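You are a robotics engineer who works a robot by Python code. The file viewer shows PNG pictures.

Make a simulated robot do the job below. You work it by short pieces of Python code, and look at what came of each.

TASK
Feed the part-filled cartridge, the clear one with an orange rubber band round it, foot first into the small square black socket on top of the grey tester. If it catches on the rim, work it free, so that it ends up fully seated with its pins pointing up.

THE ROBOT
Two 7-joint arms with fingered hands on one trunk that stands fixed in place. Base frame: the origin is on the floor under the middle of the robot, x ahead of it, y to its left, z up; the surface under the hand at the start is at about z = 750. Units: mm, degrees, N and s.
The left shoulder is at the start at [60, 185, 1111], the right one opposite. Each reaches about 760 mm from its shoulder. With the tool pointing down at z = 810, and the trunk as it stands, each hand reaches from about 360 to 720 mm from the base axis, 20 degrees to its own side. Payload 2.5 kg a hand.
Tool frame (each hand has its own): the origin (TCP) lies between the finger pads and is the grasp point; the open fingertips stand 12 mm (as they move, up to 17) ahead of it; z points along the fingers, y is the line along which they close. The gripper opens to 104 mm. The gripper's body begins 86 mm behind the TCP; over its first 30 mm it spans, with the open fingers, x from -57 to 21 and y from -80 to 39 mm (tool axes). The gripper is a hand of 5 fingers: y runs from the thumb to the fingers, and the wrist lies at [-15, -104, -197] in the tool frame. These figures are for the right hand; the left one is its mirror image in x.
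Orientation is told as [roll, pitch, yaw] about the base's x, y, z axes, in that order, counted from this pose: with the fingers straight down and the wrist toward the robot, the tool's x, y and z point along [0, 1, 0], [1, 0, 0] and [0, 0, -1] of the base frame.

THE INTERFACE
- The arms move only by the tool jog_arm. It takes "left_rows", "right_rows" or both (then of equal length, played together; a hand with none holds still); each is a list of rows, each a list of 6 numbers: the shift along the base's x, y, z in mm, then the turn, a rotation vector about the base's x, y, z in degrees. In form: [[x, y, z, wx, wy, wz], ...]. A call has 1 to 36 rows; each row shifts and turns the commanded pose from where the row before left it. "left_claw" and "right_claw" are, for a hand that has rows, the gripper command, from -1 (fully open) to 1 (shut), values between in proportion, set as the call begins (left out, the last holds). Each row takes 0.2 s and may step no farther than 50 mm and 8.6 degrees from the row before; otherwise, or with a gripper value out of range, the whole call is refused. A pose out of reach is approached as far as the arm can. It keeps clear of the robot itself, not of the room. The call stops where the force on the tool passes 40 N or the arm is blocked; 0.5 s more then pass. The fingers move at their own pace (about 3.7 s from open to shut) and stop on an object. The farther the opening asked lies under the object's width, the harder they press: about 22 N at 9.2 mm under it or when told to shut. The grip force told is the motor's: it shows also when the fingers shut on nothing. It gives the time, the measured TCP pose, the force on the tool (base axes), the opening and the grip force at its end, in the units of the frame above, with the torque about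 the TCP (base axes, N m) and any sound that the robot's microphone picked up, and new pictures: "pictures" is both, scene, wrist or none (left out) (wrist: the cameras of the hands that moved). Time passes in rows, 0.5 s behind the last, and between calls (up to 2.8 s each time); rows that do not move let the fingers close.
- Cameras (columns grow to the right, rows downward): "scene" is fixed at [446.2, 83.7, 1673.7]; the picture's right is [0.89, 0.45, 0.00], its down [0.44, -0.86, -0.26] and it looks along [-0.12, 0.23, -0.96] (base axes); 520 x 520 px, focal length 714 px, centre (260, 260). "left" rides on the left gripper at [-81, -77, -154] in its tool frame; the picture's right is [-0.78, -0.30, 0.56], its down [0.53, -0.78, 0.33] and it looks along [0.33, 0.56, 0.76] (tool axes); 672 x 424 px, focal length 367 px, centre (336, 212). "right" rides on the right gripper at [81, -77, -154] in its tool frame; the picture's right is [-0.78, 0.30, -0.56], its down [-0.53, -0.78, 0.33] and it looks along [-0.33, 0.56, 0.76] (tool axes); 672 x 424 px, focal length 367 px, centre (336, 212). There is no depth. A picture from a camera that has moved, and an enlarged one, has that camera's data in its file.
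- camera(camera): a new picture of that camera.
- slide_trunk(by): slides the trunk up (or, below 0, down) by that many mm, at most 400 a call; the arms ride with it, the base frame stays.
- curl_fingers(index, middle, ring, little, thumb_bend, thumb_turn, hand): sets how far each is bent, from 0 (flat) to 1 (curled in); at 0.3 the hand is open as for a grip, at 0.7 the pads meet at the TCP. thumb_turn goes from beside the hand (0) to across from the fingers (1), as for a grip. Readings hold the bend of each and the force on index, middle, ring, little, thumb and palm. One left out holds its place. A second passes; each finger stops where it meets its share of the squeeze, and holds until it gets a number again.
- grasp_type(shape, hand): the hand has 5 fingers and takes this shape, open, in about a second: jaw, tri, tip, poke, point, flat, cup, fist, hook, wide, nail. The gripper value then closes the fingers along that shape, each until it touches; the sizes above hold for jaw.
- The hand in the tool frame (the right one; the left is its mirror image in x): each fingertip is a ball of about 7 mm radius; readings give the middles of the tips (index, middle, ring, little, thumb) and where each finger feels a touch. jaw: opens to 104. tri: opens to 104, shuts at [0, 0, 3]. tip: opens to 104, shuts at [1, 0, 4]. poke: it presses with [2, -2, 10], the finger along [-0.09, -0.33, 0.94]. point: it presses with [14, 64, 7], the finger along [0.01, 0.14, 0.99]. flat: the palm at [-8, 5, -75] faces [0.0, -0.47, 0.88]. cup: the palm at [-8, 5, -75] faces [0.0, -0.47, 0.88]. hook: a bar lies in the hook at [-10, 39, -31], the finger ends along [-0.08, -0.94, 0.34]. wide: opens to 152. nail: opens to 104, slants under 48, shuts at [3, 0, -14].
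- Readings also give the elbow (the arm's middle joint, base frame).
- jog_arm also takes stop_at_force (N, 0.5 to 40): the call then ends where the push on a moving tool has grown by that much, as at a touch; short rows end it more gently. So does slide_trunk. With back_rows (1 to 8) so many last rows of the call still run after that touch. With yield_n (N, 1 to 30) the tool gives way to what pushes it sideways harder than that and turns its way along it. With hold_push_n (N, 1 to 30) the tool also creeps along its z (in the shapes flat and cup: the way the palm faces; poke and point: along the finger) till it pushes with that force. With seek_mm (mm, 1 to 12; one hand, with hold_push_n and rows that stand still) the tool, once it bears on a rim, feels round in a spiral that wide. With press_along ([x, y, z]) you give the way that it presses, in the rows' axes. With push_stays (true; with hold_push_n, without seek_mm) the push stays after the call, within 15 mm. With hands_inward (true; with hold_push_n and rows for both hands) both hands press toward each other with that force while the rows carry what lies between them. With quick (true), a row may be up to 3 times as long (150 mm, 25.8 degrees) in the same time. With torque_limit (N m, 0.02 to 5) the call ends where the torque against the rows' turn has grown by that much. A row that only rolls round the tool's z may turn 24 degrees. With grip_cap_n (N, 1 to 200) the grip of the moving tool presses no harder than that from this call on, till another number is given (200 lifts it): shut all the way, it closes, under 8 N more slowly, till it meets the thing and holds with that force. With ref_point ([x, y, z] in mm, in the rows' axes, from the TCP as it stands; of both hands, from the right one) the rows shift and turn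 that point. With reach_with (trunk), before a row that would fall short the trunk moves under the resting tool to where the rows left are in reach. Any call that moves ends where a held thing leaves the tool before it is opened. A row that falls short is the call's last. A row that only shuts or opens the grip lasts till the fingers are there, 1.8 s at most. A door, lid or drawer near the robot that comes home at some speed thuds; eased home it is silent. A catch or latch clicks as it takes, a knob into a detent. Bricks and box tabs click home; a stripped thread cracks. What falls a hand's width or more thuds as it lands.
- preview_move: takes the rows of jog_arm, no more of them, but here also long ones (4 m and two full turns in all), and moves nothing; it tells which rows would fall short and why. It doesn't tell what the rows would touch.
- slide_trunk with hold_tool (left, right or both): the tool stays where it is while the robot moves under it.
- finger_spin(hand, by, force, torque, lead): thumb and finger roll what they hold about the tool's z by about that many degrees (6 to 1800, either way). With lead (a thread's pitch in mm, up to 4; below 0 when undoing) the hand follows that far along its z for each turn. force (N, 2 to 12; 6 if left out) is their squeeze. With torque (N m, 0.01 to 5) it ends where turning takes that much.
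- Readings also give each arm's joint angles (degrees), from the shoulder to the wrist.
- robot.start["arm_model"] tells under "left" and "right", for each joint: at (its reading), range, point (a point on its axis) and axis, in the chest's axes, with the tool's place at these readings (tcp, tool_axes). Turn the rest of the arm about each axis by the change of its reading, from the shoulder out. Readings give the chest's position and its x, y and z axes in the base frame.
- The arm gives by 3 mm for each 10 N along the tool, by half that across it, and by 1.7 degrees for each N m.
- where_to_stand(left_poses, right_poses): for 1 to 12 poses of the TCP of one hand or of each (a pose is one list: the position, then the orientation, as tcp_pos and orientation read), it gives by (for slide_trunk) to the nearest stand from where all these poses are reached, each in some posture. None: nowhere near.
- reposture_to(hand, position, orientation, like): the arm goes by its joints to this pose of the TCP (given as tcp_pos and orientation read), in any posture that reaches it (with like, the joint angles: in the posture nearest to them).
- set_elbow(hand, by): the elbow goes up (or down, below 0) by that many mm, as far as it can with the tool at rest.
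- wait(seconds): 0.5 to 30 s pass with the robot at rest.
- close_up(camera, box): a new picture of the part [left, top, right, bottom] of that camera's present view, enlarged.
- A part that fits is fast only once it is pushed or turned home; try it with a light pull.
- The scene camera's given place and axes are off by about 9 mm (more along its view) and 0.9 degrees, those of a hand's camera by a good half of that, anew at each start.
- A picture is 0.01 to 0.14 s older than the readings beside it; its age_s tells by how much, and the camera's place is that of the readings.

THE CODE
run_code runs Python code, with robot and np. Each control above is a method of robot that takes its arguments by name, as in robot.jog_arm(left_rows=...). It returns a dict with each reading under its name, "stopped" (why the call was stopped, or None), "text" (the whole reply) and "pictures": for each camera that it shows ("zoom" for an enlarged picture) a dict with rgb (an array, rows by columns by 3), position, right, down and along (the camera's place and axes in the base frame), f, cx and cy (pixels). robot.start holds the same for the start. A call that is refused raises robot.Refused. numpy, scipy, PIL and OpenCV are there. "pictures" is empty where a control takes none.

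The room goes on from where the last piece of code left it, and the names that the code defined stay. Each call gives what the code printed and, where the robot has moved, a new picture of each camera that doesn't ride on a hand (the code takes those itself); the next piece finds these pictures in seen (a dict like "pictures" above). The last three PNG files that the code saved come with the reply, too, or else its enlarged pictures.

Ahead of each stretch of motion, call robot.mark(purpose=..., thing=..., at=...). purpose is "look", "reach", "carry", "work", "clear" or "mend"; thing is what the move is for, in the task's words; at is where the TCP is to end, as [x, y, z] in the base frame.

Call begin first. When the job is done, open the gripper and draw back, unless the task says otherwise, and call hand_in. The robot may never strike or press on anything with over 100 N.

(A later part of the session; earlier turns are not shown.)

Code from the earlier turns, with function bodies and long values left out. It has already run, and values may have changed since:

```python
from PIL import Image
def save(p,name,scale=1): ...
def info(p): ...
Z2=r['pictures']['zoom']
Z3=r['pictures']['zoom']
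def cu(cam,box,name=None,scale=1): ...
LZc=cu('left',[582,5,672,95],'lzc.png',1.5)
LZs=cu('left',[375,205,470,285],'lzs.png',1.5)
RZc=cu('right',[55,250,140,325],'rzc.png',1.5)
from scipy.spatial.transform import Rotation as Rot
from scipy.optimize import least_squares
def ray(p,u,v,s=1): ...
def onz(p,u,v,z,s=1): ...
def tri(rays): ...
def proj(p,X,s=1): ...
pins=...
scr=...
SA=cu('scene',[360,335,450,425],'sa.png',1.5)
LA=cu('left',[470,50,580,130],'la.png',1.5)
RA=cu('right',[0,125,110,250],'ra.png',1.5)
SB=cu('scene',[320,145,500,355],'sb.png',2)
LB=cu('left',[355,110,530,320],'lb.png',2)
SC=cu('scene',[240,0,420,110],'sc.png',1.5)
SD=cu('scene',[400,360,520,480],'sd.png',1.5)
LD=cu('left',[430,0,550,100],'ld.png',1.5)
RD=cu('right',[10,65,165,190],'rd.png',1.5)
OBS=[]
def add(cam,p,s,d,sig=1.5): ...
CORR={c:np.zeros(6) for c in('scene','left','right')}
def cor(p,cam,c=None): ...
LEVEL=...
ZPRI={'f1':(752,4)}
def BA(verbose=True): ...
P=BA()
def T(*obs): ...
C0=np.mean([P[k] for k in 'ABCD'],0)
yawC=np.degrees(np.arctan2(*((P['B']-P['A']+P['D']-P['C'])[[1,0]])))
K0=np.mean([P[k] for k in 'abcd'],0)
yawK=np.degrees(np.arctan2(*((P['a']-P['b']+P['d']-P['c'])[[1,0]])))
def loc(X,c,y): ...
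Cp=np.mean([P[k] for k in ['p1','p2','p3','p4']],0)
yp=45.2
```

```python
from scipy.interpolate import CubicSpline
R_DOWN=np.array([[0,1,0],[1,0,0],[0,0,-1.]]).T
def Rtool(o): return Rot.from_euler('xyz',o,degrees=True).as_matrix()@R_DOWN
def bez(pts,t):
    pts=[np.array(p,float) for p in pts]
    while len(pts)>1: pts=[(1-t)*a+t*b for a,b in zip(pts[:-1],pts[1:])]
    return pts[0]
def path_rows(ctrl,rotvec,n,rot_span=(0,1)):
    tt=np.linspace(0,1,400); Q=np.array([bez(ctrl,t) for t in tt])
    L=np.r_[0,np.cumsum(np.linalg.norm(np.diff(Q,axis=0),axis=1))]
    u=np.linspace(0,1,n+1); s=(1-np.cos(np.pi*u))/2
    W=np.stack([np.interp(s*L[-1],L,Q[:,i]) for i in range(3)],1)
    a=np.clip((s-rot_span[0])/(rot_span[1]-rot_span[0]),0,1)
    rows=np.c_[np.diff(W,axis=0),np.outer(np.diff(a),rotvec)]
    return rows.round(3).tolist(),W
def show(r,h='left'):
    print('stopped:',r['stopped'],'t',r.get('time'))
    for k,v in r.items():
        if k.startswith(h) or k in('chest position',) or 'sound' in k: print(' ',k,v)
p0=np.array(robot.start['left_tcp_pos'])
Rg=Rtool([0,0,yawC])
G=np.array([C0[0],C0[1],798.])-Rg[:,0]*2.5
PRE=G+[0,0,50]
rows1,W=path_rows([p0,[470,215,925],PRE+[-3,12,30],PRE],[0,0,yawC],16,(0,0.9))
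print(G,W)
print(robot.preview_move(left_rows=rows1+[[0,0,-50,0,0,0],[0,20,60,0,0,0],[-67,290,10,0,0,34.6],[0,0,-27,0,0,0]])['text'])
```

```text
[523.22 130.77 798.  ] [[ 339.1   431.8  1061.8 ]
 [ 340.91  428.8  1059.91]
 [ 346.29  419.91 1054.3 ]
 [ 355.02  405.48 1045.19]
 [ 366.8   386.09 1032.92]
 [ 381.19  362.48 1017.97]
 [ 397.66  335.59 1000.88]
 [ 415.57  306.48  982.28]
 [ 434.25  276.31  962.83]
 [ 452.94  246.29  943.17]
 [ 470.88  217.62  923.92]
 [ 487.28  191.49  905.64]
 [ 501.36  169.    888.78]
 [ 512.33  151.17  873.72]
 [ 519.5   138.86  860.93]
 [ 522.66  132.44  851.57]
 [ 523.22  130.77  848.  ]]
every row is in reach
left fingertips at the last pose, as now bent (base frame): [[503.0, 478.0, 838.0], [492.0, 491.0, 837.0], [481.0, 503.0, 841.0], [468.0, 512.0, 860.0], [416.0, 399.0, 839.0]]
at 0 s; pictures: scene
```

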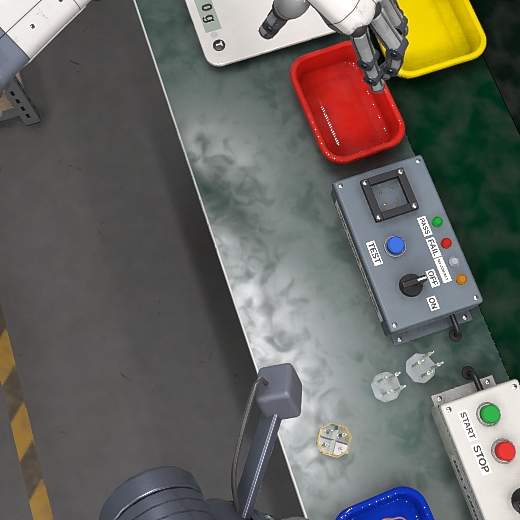

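```python
robot.mark(purpose='reach',thing='part-filled cartridge with the orange rubber band',at=G.round(1).tolist())
r=robot.grasp_type(shape='tri',hand='left'); show(r)
r=robot.jog_arm(left_rows=rows1,left_claw=-0.25,pictures='wrist'); show(r); rPre=r
L1=r['pictures']['left']; save(L1,'l1.png',1.5); print(info(L1))
u,v=proj(cor(L1,'left'),[C0[0],C0[1],788]); print(u,v)
L1z=cu('left',[int(u-70),int(v-55),int(u+70),int(v+55)],'l1z.png',1.5)
```

```text
stopped: None t 0.9
  left_tcp_pos [339.3, 431.7, 1061.8]
  left_orientation [0.1, 0.0, 0.0]
  left_force [-0.4, 0.0, 0.3]
  left_torque [0.01, 0.04, 0.03]
  left_grip_width 102.1
  left_grip_force 0.1
  left_shape tri
  left_bend [0.31, 0.3, 0.92, 0.92, 0.3, 0.97]
  left_finger forces [0.0, 0.1, 0.0, 0.0, 0.1, 0.0]
  left_fingertips [[-7.7, 58.1, 2.9], [8.8, 59.6, 4.8], [25.0, -7.7, -50.1], [35.8, -8.8, -55.7], [0.4, -58.9, 1.4]]
  left_joint angles [6.2, 73.5, 45.9, 106.6, 80.0, -107.2, 4.8]
  left_elbow [81.7, 448.7, 1049.9]
  chest position [-0.1, -1.0, 1111.7]
stopped: None t 4.9
  left_tcp_pos [525.5, 129.6, 848.5]
  left_orientation [0.0, 0.1, 10.4]
  left_force [-0.2, -0.1, -0.9]
  left_torque [-0.05, -0.03, 0.02]
  left_grip_width 64.7
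  left_grip_force 0.1
  left_shape tri
  left_bend [0.45, 0.45, 0.95, 0.96, 0.45, 0.99]
  left_finger forces [0.1, 0.1, 0.0, 0.0, 0.0, 0.0]
  left_fingertips [[-9.2, 38.7, 4.2], [8.1, 38.7, 4.4], [24.8, -6.9, -54.6], [37.4, -9.6, -61.4], [0.1, -40.4, 2.3]]
  left_joint angles [47.3, 28.3, -45.4, 100.1, 23.0, -91.8, 52.9]
  left_elbow [249.8, 301.6, 955.3]
  left joints allow a turn about the tool's z of [120.0, -40.0]
  chest position [1.2, -0.8, 1113.6]
{'position': [465.3, 34.8, 1004.3], 'right': [-0.1499, -0.8173, -0.5563], 'down': [-0.8611, 0.3845, -0.3328], 'along': [0.4859, 0.4291, -0.7614], 'f': 366.9, 'cx': 336.0, 'cy': 212.0, 'age_s': 0.038}
385.46932664796697 307.76835770825863
at 5 s; pictures: scene, l1.png, l1z.png
```

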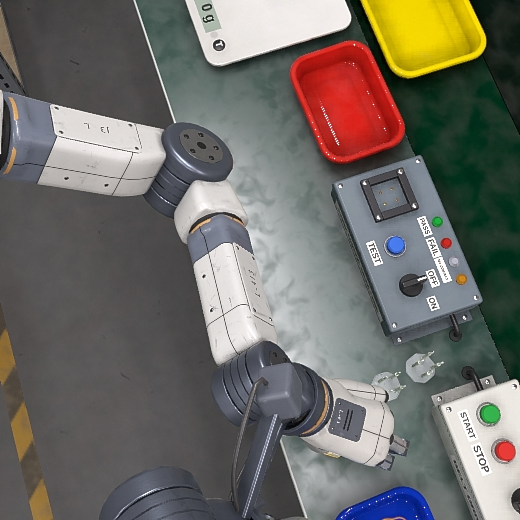

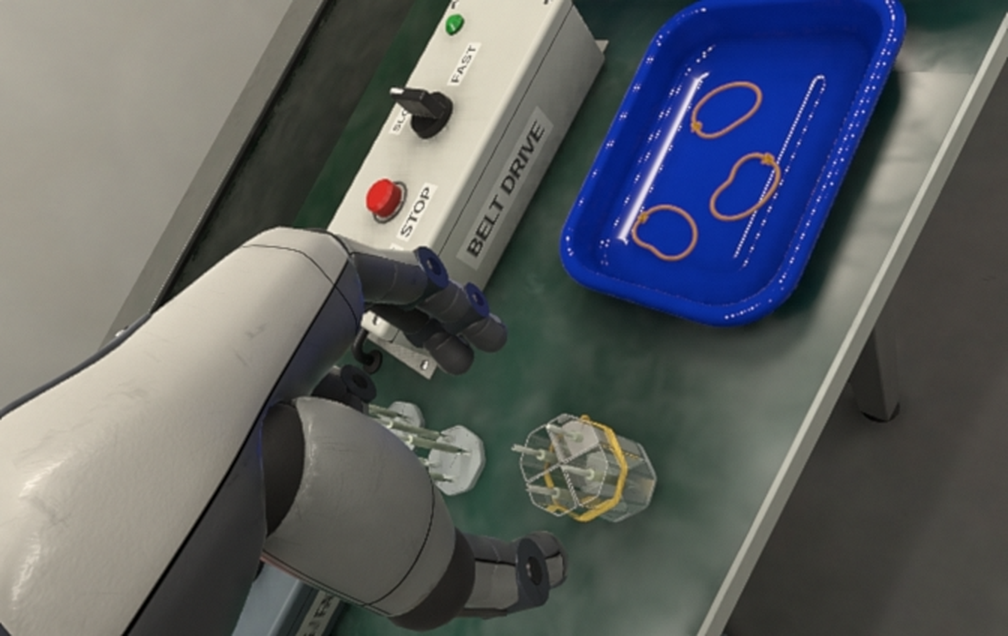

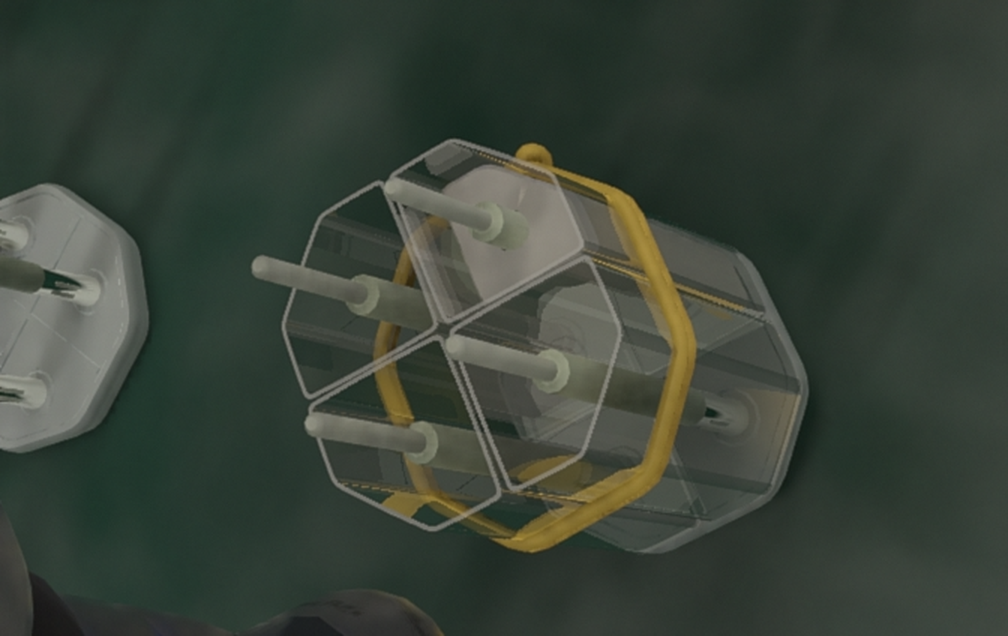

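```python
from PIL import ImageDraw
print({k:proj(cor(L1z,'left'),P[k],1.5) for k in 'ABCD'})
add('left',L1z,1.5,{'B':(262,267),'D':(396,190),'C':(457,347),'A':(316,425)},2.5)
def tips(r):
    return np.array(r['left_tcp_pos'])+np.array(r['left_fingertips'])@Rtool(r['left_orientation']).T
def overlay(p,cam,name,s=1.5,balls=(),lines=(),pts=()):
    im=Image.fromarray(p['rgb'].astype(np.uint8)); im=im.resize((int(im.width*s),int(im.height*s)),Image.LANCZOS)
    im=Image.fromarray((255*(np.array(im)/255.)**0.65).astype(np.uint8))
    d=ImageDraw.Draw(im); q=cor(p,cam)
    for X,rad in balls:
        u,v=proj(q,X,s); rr=rad*q['f']*s/((np.array(X)-q['position'])@q['along']); d.ellipse([u-rr,v-rr,u+rr,v+rr],outline=(255,0,0))
    for Ls in lines:
        d.line([tuple(x) for x in proj(q,np.array(Ls),s)],fill=(0,255,255),width=1)
    for X in pts:
        u,v=proj(q,X,s); d.line([u-4,v,u+4,v],fill=(255,0,255)); d.line([u,v-4,u,v+4],fill=(255,0,255))
    im.save(name)
L1f=cu('left',[250,165,370,265]); overlay(L1f,'left','l1f.png',balls=[(t,7) for t in tips(rPre)],pts=[P['b3'],P['f1'],P['f2']])
L1t=cu('left',[300,330,420,424]); overlay(L1t,'left','l1t.png',balls=[(t,7) for t in tips(rPre)])
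R1=robot.camera(camera='right')['pictures']['right']; overlay(R1,'right','r1.png',balls=[(t,7) for t in tips(rPre)])
```

```text
{'A': array([306.72, 392.04]), 'B': array([254.  , 237.54]), 'C': array([446.7 , 314.21]), 'D': array([386.03, 158.92])}
at 5 s; pictures: l1f.png, l1t.png, r1.png
```

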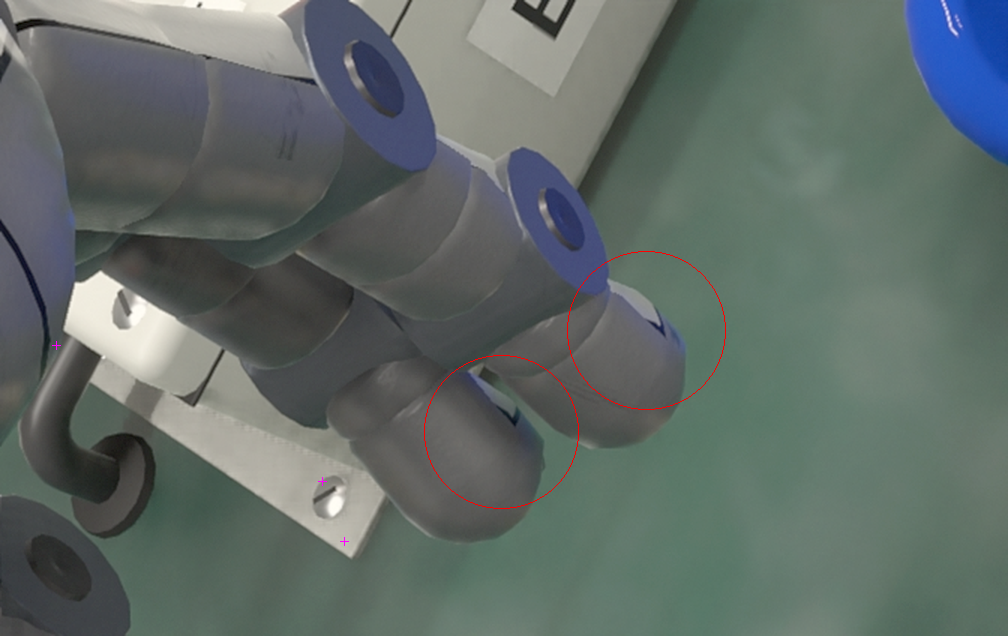

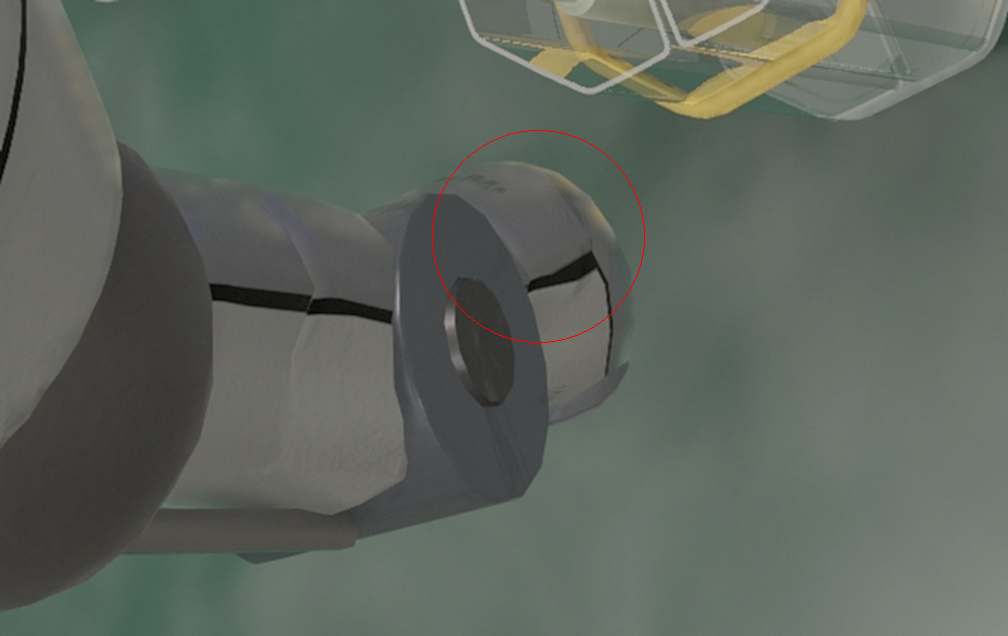

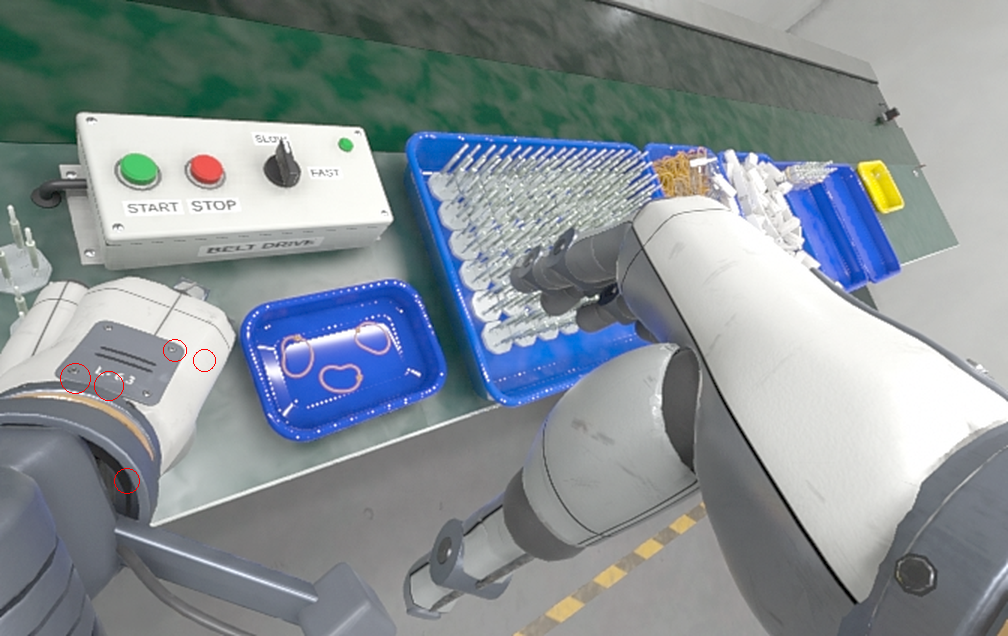

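```python
add('left',L1f,1.5,{'b3':(330,497),'f1':(352,557),'b1':(128,307)},2.5)
L1b=cu('left',[235,0,420,175],'l1b.png',2)
R1b=cu('right',[110,70,290,185],'r1b.png',2)
```

```text
at 5 s; pictures: l1b.png, r1b.png
```

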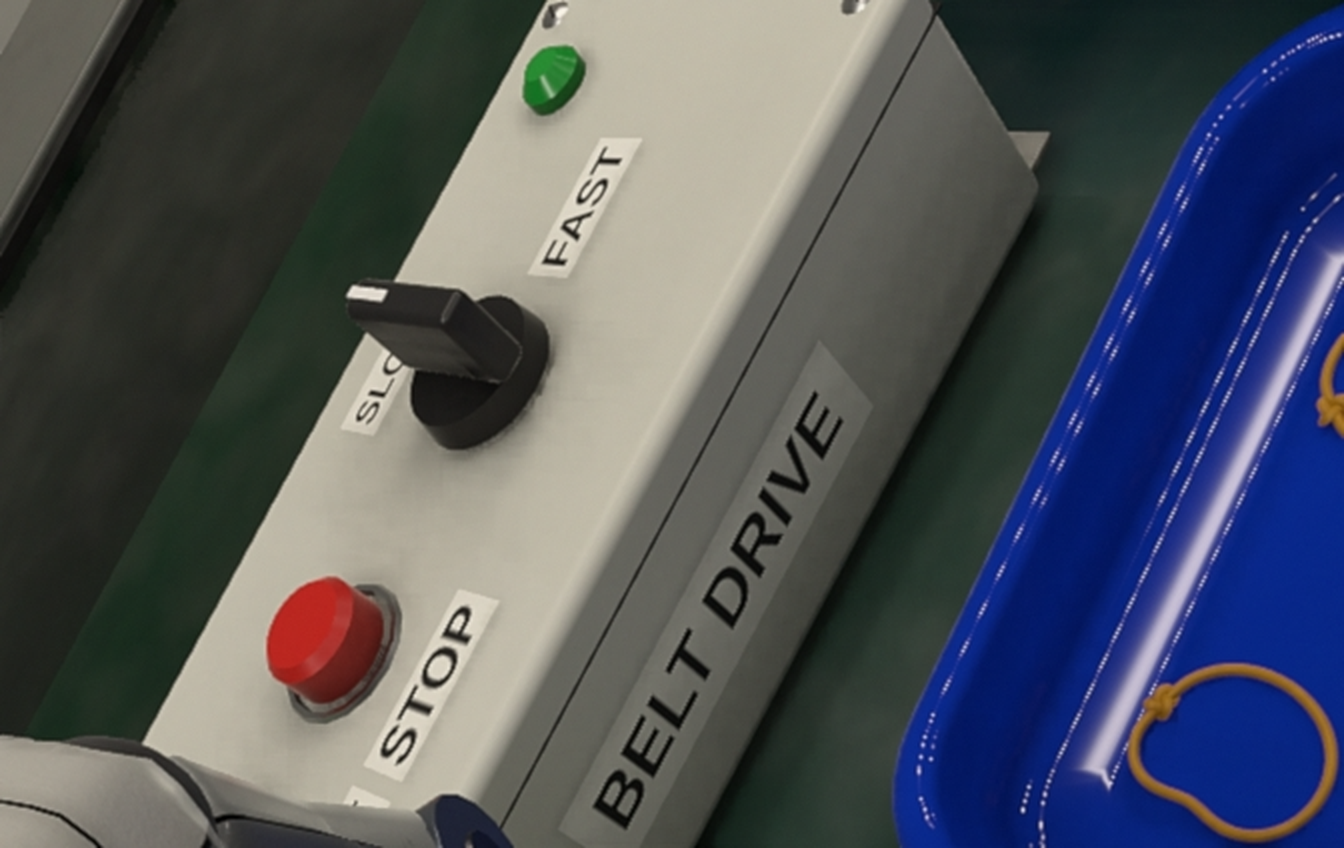

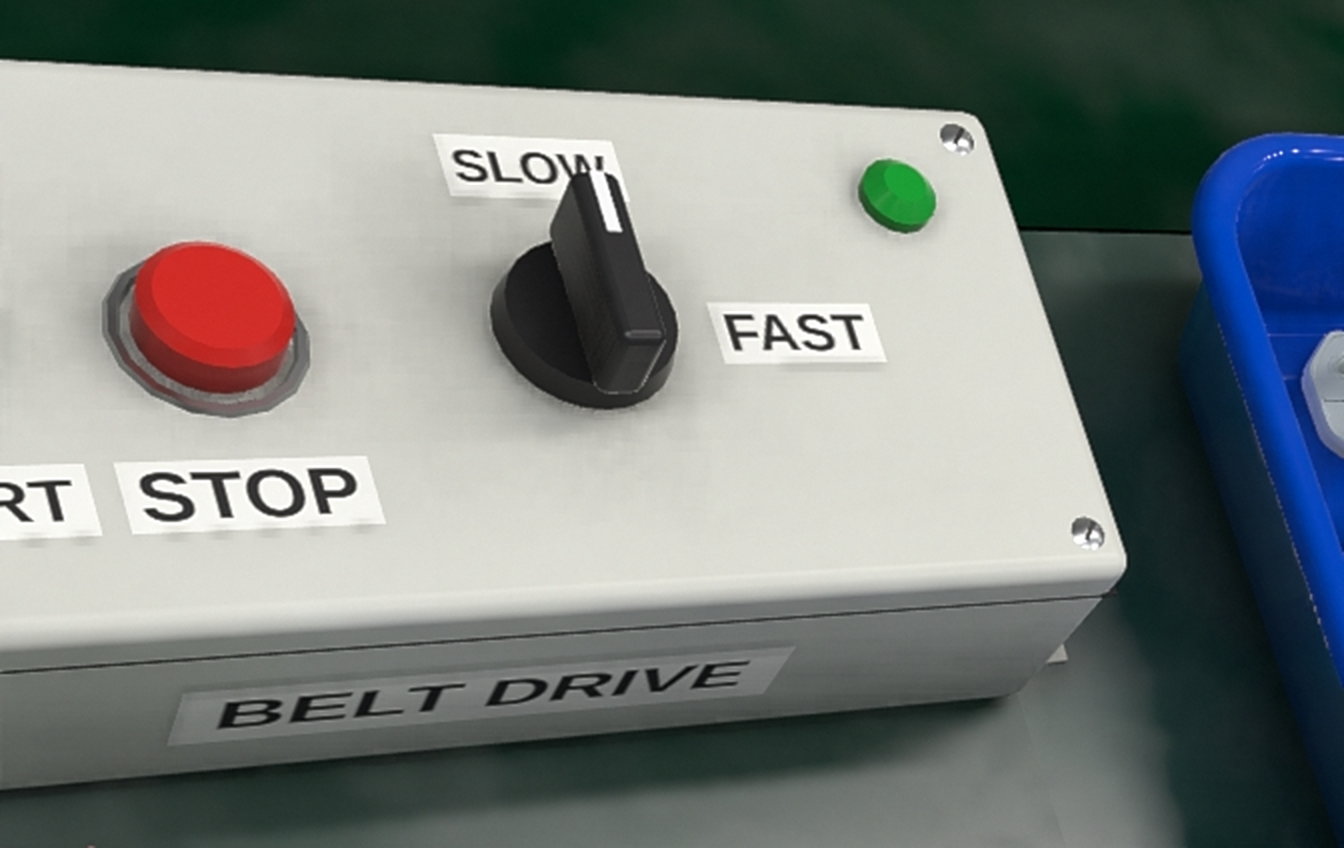

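```python
add('left',L1b,2,{'fa1':(568,278),'fa2':(528,273),'fa3':(602,138),'fa4':(642,138),'so1':(403,782),'so2':(364,764),'so3':(459,589),'so4':(500,601),'f3':(1050,132),'sl1':(373,436),'sl2':(340,428),'st3':(353,786),'st4':(391,802),'b5':(555,14)},2)
add('right',R1b,2,{'fa1':(725,364),'fa2':(707,303),'fa3':(869,304),'fa4':(887,362),'so1':(132,535),'so2':(114,462),'so3':(367,456),'so4':(386,523),'f3':(1068,659),'sl1':(449,196),'sl2':(432,134),'b5':(957,139)},2)
add('scene',SD,1.5,{'so1':(459,556),'so2':(520,535),'so3':(599,733),'so4':(538,755)})
add('left',LD,1.5,{'so1':(634,88),'so2':(573,99)})
LEVEL.append(['st1','st2','st3','st4','so1','so2','so3','so4','fa1','fa2','fa3','fa4','sl1','sl2']); LEVEL[4].append('b5')
Pold=P
P=BA()
C0=np.mean([P[k] for k in 'ABCD'],0); yawC=np.degrees(np.arctan2(*((P['B']-P['A']+P['D']-P['C'])[[1,0]])))
K0=np.mean([P[k] for k in 'abcd'],0); yawK=np.degrees(np.arctan2(*((P['a']-P['b']+P['d']-P['c'])[[1,0]])))
print(C0,yawC,K0,yawK)
overlay(L1f,'left','l1f.png',balls=[(t,7) for t in tips(rPre)],pts=[P['b3'],P['f1'],P['f2']])
overlay(L1t,'left','l1t.png',balls=[(t,7) for t in tips(rPre)])
```

```text
rms 0.34730824294213125 max 1.7048289833078343
{'scene': array([ 1.39,  5.24,  3.09, -0.17,  0.18,  0.77]), 'left': array([ 0.44, -2.02,  4.58,  0.21,  0.04,  0.39]), 'right': array([ 0.03,  0.14, -6.24, -0.12,  0.07, -0.19])}
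A [512.8  138.61 822.49] [2.03 2.03 2.09]
B [529.   141.55 822.48] [2.01 2.02 2.09]
C [515.72 122.37 822.48] [2.03 2.04 2.09]
D [531.89 125.29 822.52] [2.01 2.03 2.09]
a [491.74 441.99 803.44] [2.14 1.96 2.17]
b [456.83 407.38 803.41] [2.14 1.99 2.17]
b1 [627.26 222.32 810.25] [1.95 1.93 2.13]
b2 [687.04 281.47 810.25] [1.94 1.87 2.15]
b3 [623.38 239.33 752.45] [2.   1.97 2.2 ]
b4 [670.33 285.89 752.49] [2.   1.91 2.19]
b5 [831.49 136.6  810.36] [1.97 1.84 2.16]
c [422.13 442.44 803.39] [2.16 2.02 2.17]
d [456.95 477.16 803.39] [2.17 1.99 2.17]
f1 [612.88 237.09 751.51] [2.   1.96 2.13]
f2 [672.51 296.13 751.44] [2.   1.91 2.16]
f3 [786.63  62.56 752.24] [2.44 1.92 2.52]
fa1 [755.51 144.65 810.39] [1.93 1.87 2.14]
fa2 [764.25 153.04 810.41] [1.94 1.87 2.14]
fa3 [785.46 131.72 810.4 ] [1.94 1.86 2.14]
fa4 [776.98 123.4  810.45] [1.93 1.87 2.14]
g1 [468.7  442.41 794.44] [2.16 1.99 2.18]
g2 [457.02 430.83 794.41] [2.15 1.99 2.18]
g3 [445.29 442.48 794.43] [2.16 2.   2.18]
g4 [456.96 454.12 794.45] [2.16 2.   2.18]
p1 [545.11 222.45 822.5 ] [2.01 1.97 2.09]
p2 [556.72 234.08 822.39] [2.   1.96 2.09]
p3 [568.34 222.39 822.45] [1.99 1.95 2.09]
p4 [556.69 210.75 822.47] [2.   1.97 2.09]
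q1 [575.62 259.53 822.49] [2.   1.94 2.1 ]
q2 [582.59 274.36 822.35] [2.   1.93 2.1 ]
q3 [597.44 267.38 822.43] [1.98 1.92 2.1 ]
q4 [590.54 252.5  822.44] [1.98 1.93 2.09]
sl1 [751.29 194.5  810.41] [1.95 1.87 2.14]
sl2 [759.92 202.75 810.43] [1.95 1.86 2.14]
so1 [665.54 195.12 810.38] [1.93 1.91 2.13]
so2 [674.15 203.53 810.36] [1.93 1.9  2.13]
so3 [699.41 178.03 810.42] [1.92 1.9  2.14]
so4 [691.06 169.7  810.35] [1.92 1.9  2.13]
st1 [637.36 223.64 810.21] [1.95 1.92 2.13]
st2 [645.9  232.05 810.24] [1.95 1.91 2.13]
st3 [671.25 206.52 810.28] [1.93 1.9  2.13]
st4 [662.76 198.18 810.34] [1.93 1.91 2.13]
t1 [394.57 427.7  794.31] [2.18 2.07 2.19]
t2 [472.03 504.78 794.34] [2.18 2.02 2.19]
t3 [608.75 367.24 794.29] [2.06 1.92 2.19]
t4 [531.33 290.47 794.27] [2.07 1.98 2.18]
te1 [456.38 371.31 794.83] [2.15 2.03 2.39]
te2 [464.13 378.86 794.13] [2.15 2.02 2.39]
te3 [486.71 355.95 794.28] [2.13 2.01 2.35]
te4 [479.01 348.53 794.44] [2.13 2.01 2.35]
[522.35 131.95 822.49] 10.249472097721126 [456.92 442.24 803.41] 44.836472295797265
at 5 s; pictures: l1f.png, l1t.png
```

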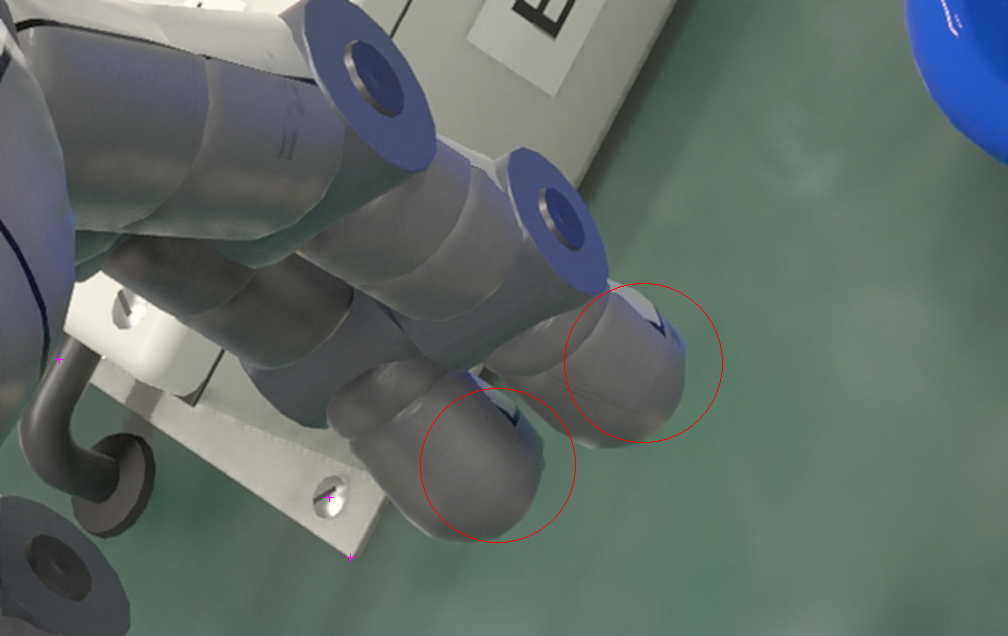

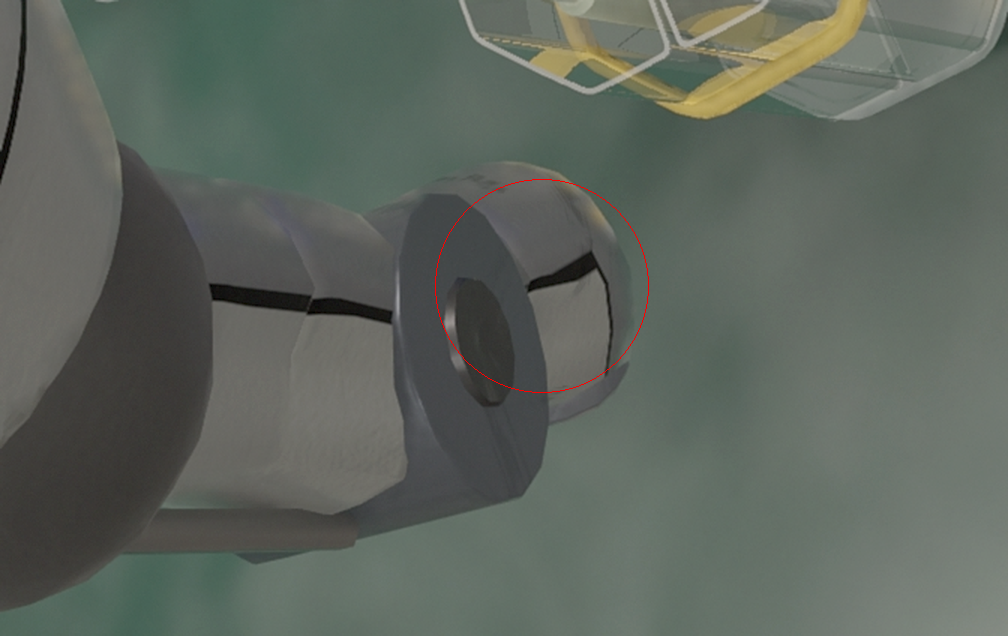

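```python
overlay(SC,'scene','sc.png',s=2,balls=[(t,7) for t in tips(robot.start)])
rt=np.array(rPre['right_tcp_pos'])+np.array(rPre['right_fingertips'])@Rtool(rPre['right_orientation']).T
Rf=cu('right',[310,135,430,235]); overlay(Rf,'right','rf.png',balls=[(t,7) for t in rt])
Rt=cu('right',[240,330,360,424]); overlay(Rt,'right','rt.png',balls=[(t,7) for t in rt])
```

```text
at 5 s; pictures: sc.png, rf.png, rt.png
```

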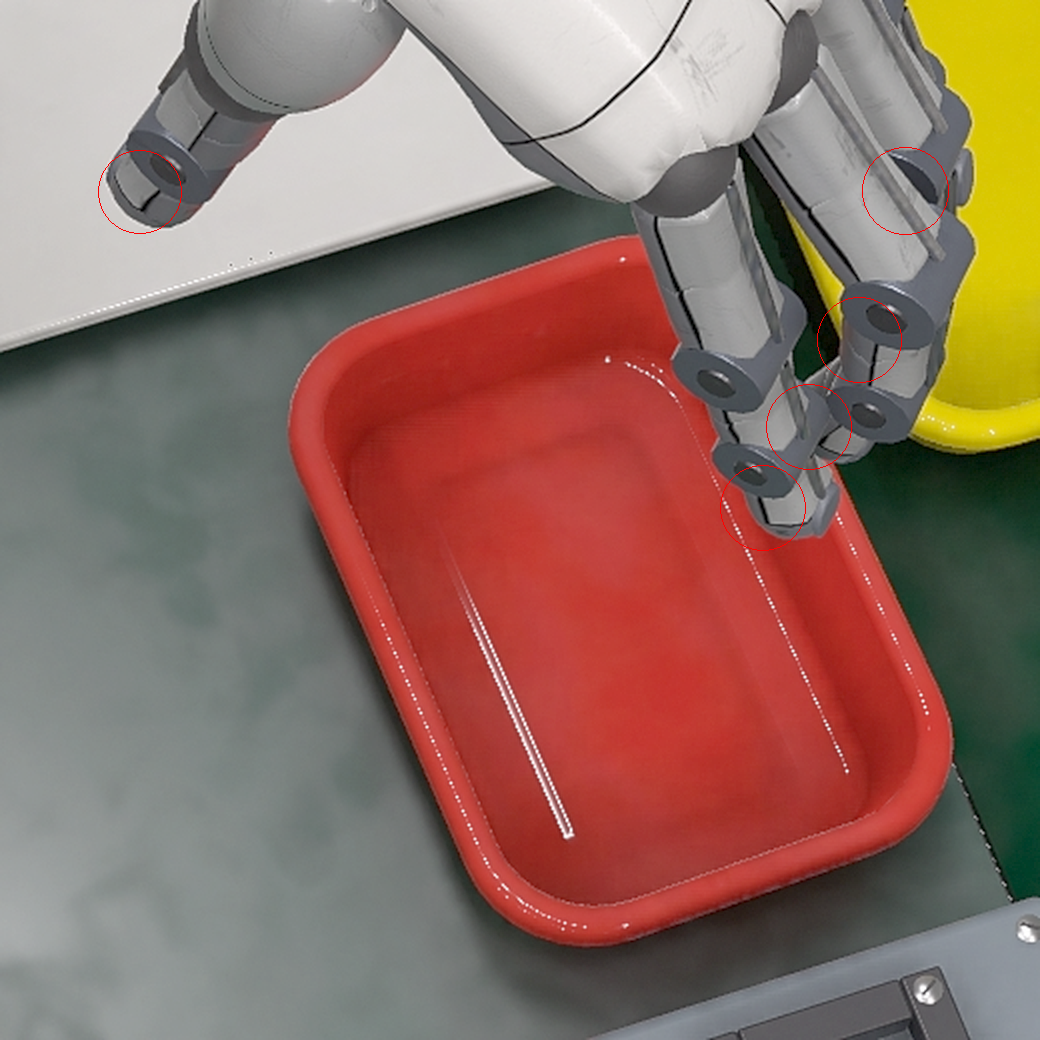

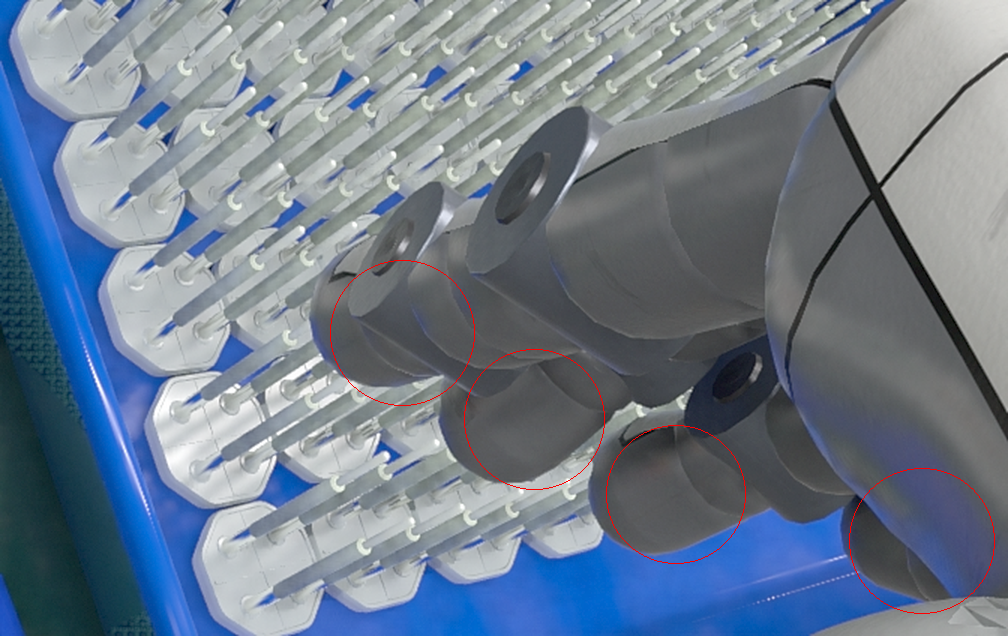

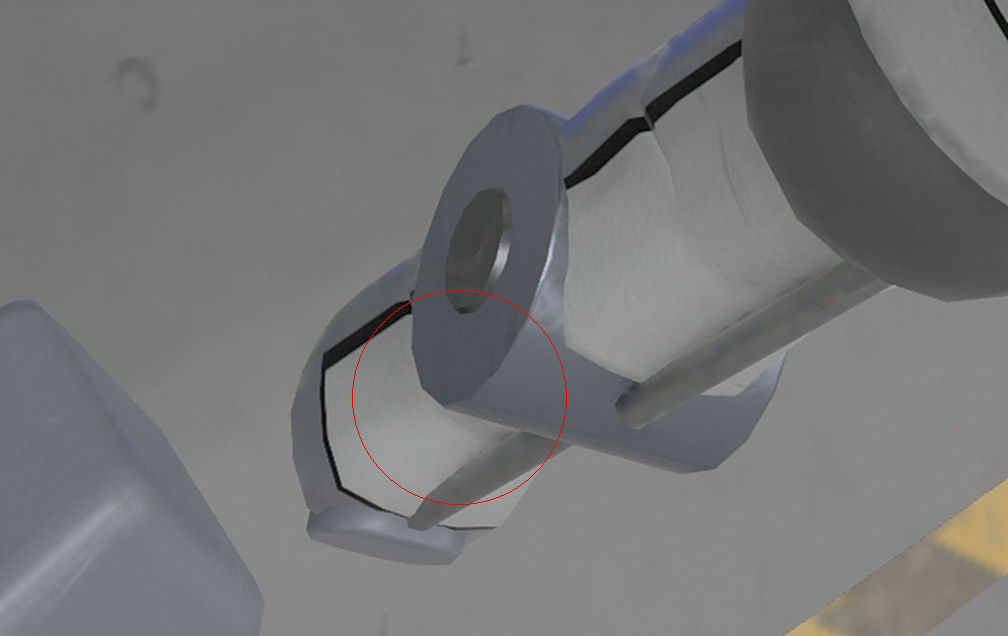

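```python
tp=tips(rPre); ts=tips(robot.start)
FIX=[('left',L1f,1.5,tp[0],(610,371),10),('left',L1f,1.5,tp[1],(466,466),10),('left',L1t,1.5,tp[4],(505,291),16),
     ('right',Rf,1.5,rt[0],(383,317),10),('right',Rf,1.5,rt[1],(510,412),10),('right',Rf,1.5,rt[2],(657,485),10),('right',Rt,1.5,rt[4],(425,412),20),
     ('scene',SC,2,ts[0],(787,498),10),('scene',SC,2,ts[4],(156,179),10)]
def BA(verbose=False):
    names=sorted({o[0] for o in OBS}); idx={n:i for i,n in enumerate(names)}
    X0=np.array([tri([ray(cor(o[2],o[1]),o[3],o[4],o[5]) for o in OBS if o[0]==n])[0] for n in names])
    cams=['scene','left','right']
    sg=np.array([5,5,9,.55,.55,.55]+[3,3,4,.32,.32,.32]*2)
    def res(x):
        C={c:x[6*i:6*i+6] for i,c in enumerate(cams)}; X=x[18:].reshape(-1,3); r=[]; cache={}
        for n,c,p,u,v,s,sig in OBS:
            if id(p) not in cache: cache[id(p)]=cor(p,c,C[c])
            r+=list((proj(cache[id(p)],X[idx[n]],s)-[u,v])/sig)
        for c,p,s,Xf,uv,sig in FIX: r+=list((proj(cor(p,c,C[c]),Xf,s)-uv)/sig)
        r+=list(x[:18]/sg)
        for g in LEVEL:
            z=np.array([X[idx[n],2] for n in g if n in idx]); r+=list((z-z.mean())/0.3)
        for n,(z,s) in ZPRI.items(): r.append((X[idx[n],2]-z)/s)
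        return np.array(r)
    x0=np.concatenate([CORR[c] for c in cams]+[X0.ravel()])
    sol=least_squares(res,x0)
    for i,c in enumerate(cams): CORR[c]=sol.x[6*i:6*i+6]
    print('rms',np.sqrt(np.mean(sol.fun[:2*len(OBS)]**2)),'fix',sol.fun[2*len(OBS):2*len(OBS)+2*len(FIX)]); print(CORR)
    return {n:sol.x[18:].reshape(-1,3)[idx[n]] for n in names}
P=BA()
C0=np.mean([P[k] for k in 'ABCD'],0); yawC=np.degrees(np.arctan2(*((P['B']-P['A']+P['D']-P['C'])[[1,0]])))
K0=np.mean([P[k] for k in 'abcd'],0); yawK=np.degrees(np.arctan2(*((P['a']-P['b']+P['d']-P['c'])[[1,0]])))
print(C0,yawC,K0,yawK,P['f1'],P['g1'])
def octa(h,c,z): return np.array([[h,c,z],[c,h,z],[-c,h,z],[-h,c,z],[-h,-c,z],[-c,-h,z],[c,-h,z],[h,-c,z],[h,c,z]],float)
for r_,l_,m_ in [((499,122),(664,240),(320,219)),((379,167),(666,304),(283,326)),((300,318),(775,351),(333,481)),((343,428),(882,329),(433,530)),((514,462),(996,243),(584,453)),((632,411),(992,170),(622,333)),((705,264),(875,125),(549,170)),((661,172),(770,149),(453,140))]:
    x,e=T(('right',RZc,*r_,1.5),('left',LZc,*l_,1.5),('left',L1z,*m_,1.5)); print(e,loc(x,C0,yawC))
print('band',loc(T(('right',RZc,338,447,1.5),('left',LZc,880,420,1.5),('left',L1z,530,541,1.5))[0],C0,yawC))
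print('foot',loc(T(('left',LZc,848,556,1.5),('left',L1z,655,553,1.5))[0],C0,yawC),loc(T(('left',LZc,945,480,1.5),('left',L1z,778,494,1.5),('right',RZc,493,517,1.5))[0],C0,yawC))
print('knot',loc(T(('scene',Z3,340,340,1),('left',L1z,534,160,1.5))[0],C0,yawC))
```

```text
rms 0.3538628385758766 fix [ 0.36 -0.09  0.32  0.51 -0.36 -0.1  -0.02  0.44  0.6  -0.35  0.09 -0.06 -0.04 -1.31 -1.15 -0.24 -0.28  0.02]
{'scene': array([ 0.43,  6.87,  2.34, -0.22,  0.11,  0.67]), 'left': array([ 3.  , -2.92,  3.62,  0.13,  0.07,  0.3 ]), 'right': array([ 2.08,  1.08, -5.43, -0.17,  0.05, -0.36])}
[522.06 129.12 821.78] 10.356185391952904 [455.9  439.47 802.65] 44.94672630173233 [612.41 234.46 750.58] [467.69 439.66 793.66]
[0.1  0.17 0.24] [ 17.36   8.68 804.55]
[0.1  0.18 0.21] [  8.84  17.18 804.74]
[0.24 0.09 0.16] [ -8.71  17.25 805.07]
[1.04 0.8  0.38] [-17.76   8.67 805.15]
[0.44 0.19 0.37] [-17.4   -8.53 803.55]
[0.38 0.17 0.28] [ -8.98 -17.21 804.26]
[0.16 0.04 0.2 ] [  8.79 -17.41 804.6 ]
[0.09 0.06 0.1 ] [ 17.24  -8.97 804.57]
band [-17.95   8.38 784.56]
foot [-16.88   8.46 750.06] [-17.03  -8.46 749.42]
knot [ 19.05  -9.34 784.33]
at 5 s; pictures: none, as the robot has not moved
```

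```python
Rg=Rtool([0,0,yawC]); G=np.array([C0[0],C0[1],798.5])+Rg[:,0]*0.5
robot.mark(purpose='reach',thing='part-filled cartridge with the orange rubber band',at=G.round(1).tolist())
p=np.array(rPre['left_tcp_pos'])
rows,_=path_rows([p,G+[0,0,28],G],[0,0,0],7)
r=robot.jog_arm(left_rows=rows,left_claw=0.0,pictures='wrist'); show(r); rG=r
L2=r['pictures']['left']
L2z=cu('left',[270,205,450,365]); overlay(L2z,'left','l2z.png',s=2,balls=[(t,7) for t in tips(r)[[0,1,4]]],pts=[P[k] for k in 'ABCD'])
print([loc(t,C0,yawC) for t in tips(r)])
```

```text
stopped: None t 6.7
  left_tcp_pos [520.9, 131.0, 799.3]
  left_orientation [0.0, 0.1, 10.4]
  left_force [-0.2, 0.6, -0.2]
  left_torque [0.0, 0.0, 0.0]
  left_grip_width 51.5
  left_grip_force 0.0
  left_shape tri
  left_bend [0.5, 0.5, 0.95, 0.96, 0.5, 1.0]
  left_finger forces [0.0, 0.1, 0.0, 0.0, 0.0, 0.1]
  left_fingertips [[-9.8, 32.8, 3.9], [9.6, 33.0, 2.8], [24.8, -6.9, -54.6], [35.9, -7.2, -62.0], [-0.4, -34.4, 3.3]]
  left_joint angles [41.4, 28.7, -47.2, 97.7, 18.9, -84.5, 54.5]
  left_elbow [232.2, 301.0, 939.9]
  left joints allow a turn about the tool's z of [120.0, -100.0]
  chest position [1.2, -0.8, 1113.6]
[array([ 32.  ,  -7.72, 795.34]), array([ 32.19,  11.68, 796.44]), array([ -7.62,  26.85, 853.91]), array([ -7.92,  37.95, 861.31]), array([-35.21,   1.63, 796.06])]
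at 7 s; pictures: scene, l2z.png
```

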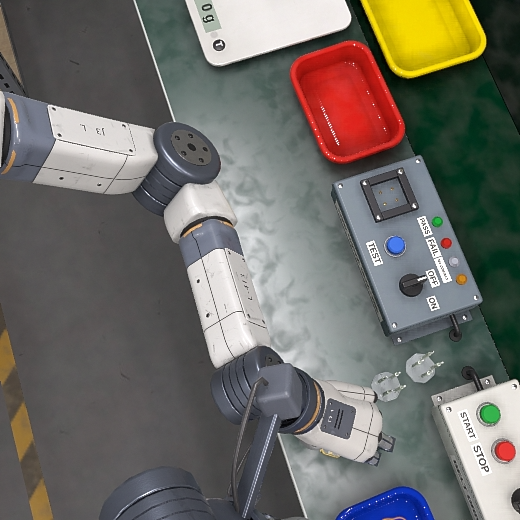

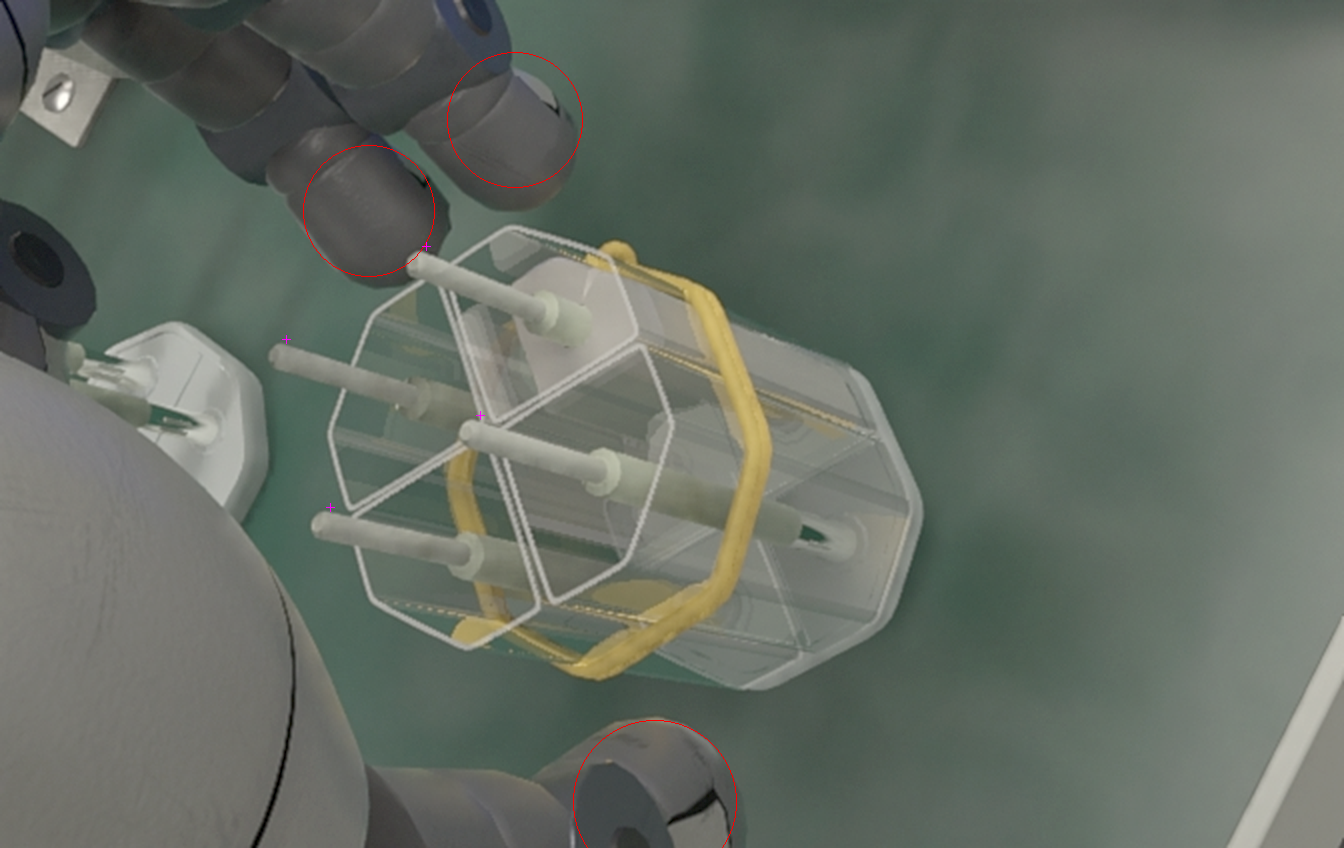

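```python
r=robot.jog_arm(left_rows=[[0,0,0,0,0,0]],left_claw=1,grip_cap_n=10,pictures='wrist'); show(r); rC=r
L3z=cu('left',[270,205,450,365]); overlay(L3z,'left','l3z.png',s=2,balls=[(t,7) for t in tips(r)[[0,1,4]]],pts=[P[k] for k in 'ABCD'])
```

```text
stopped: None t 8.4
  left_tcp_pos [520.8, 131.0, 799.2]
  left_orientation [0.0, 0.1, 10.4]
  left_force [0.5, 1.1, -0.3]
  left_mean force [0.24, 0.03, 0.01]
  left_torque [-0.03, -0.03, -0.01]
  left_grip_width 28.8
  left_grip_force 7.9
  left_shape tri
  left_bend [0.58, 0.59, 0.98, 1.0, 0.58, 1.0]
  left_finger forces [4.6, 2.6, 0.0, 0.0, 7.2, 0.0]
  left_fingertips [[-9.0, 21.9, 4.7], [9.2, 21.5, 4.0], [24.6, -7.3, -59.7], [35.9, -7.2, -65.1], [0.3, -23.6, 3.2]]
  left_touch [[-7.9, 17.4, 4.4], [5.0, 17.7, 3.5], None, None, [0.5, -17.5, 2.8]]
  left_joint angles [41.3, 28.8, -47.2, 97.8, 18.8, -84.5, 54.5]
  left_elbow [232.2, 301.0, 939.9]
  left joints allow a turn about the tool's z of [120.0, -100.0]
  chest position [1.2, -0.8, 1113.6]
at 8 s; pictures: scene, l3z.png
```

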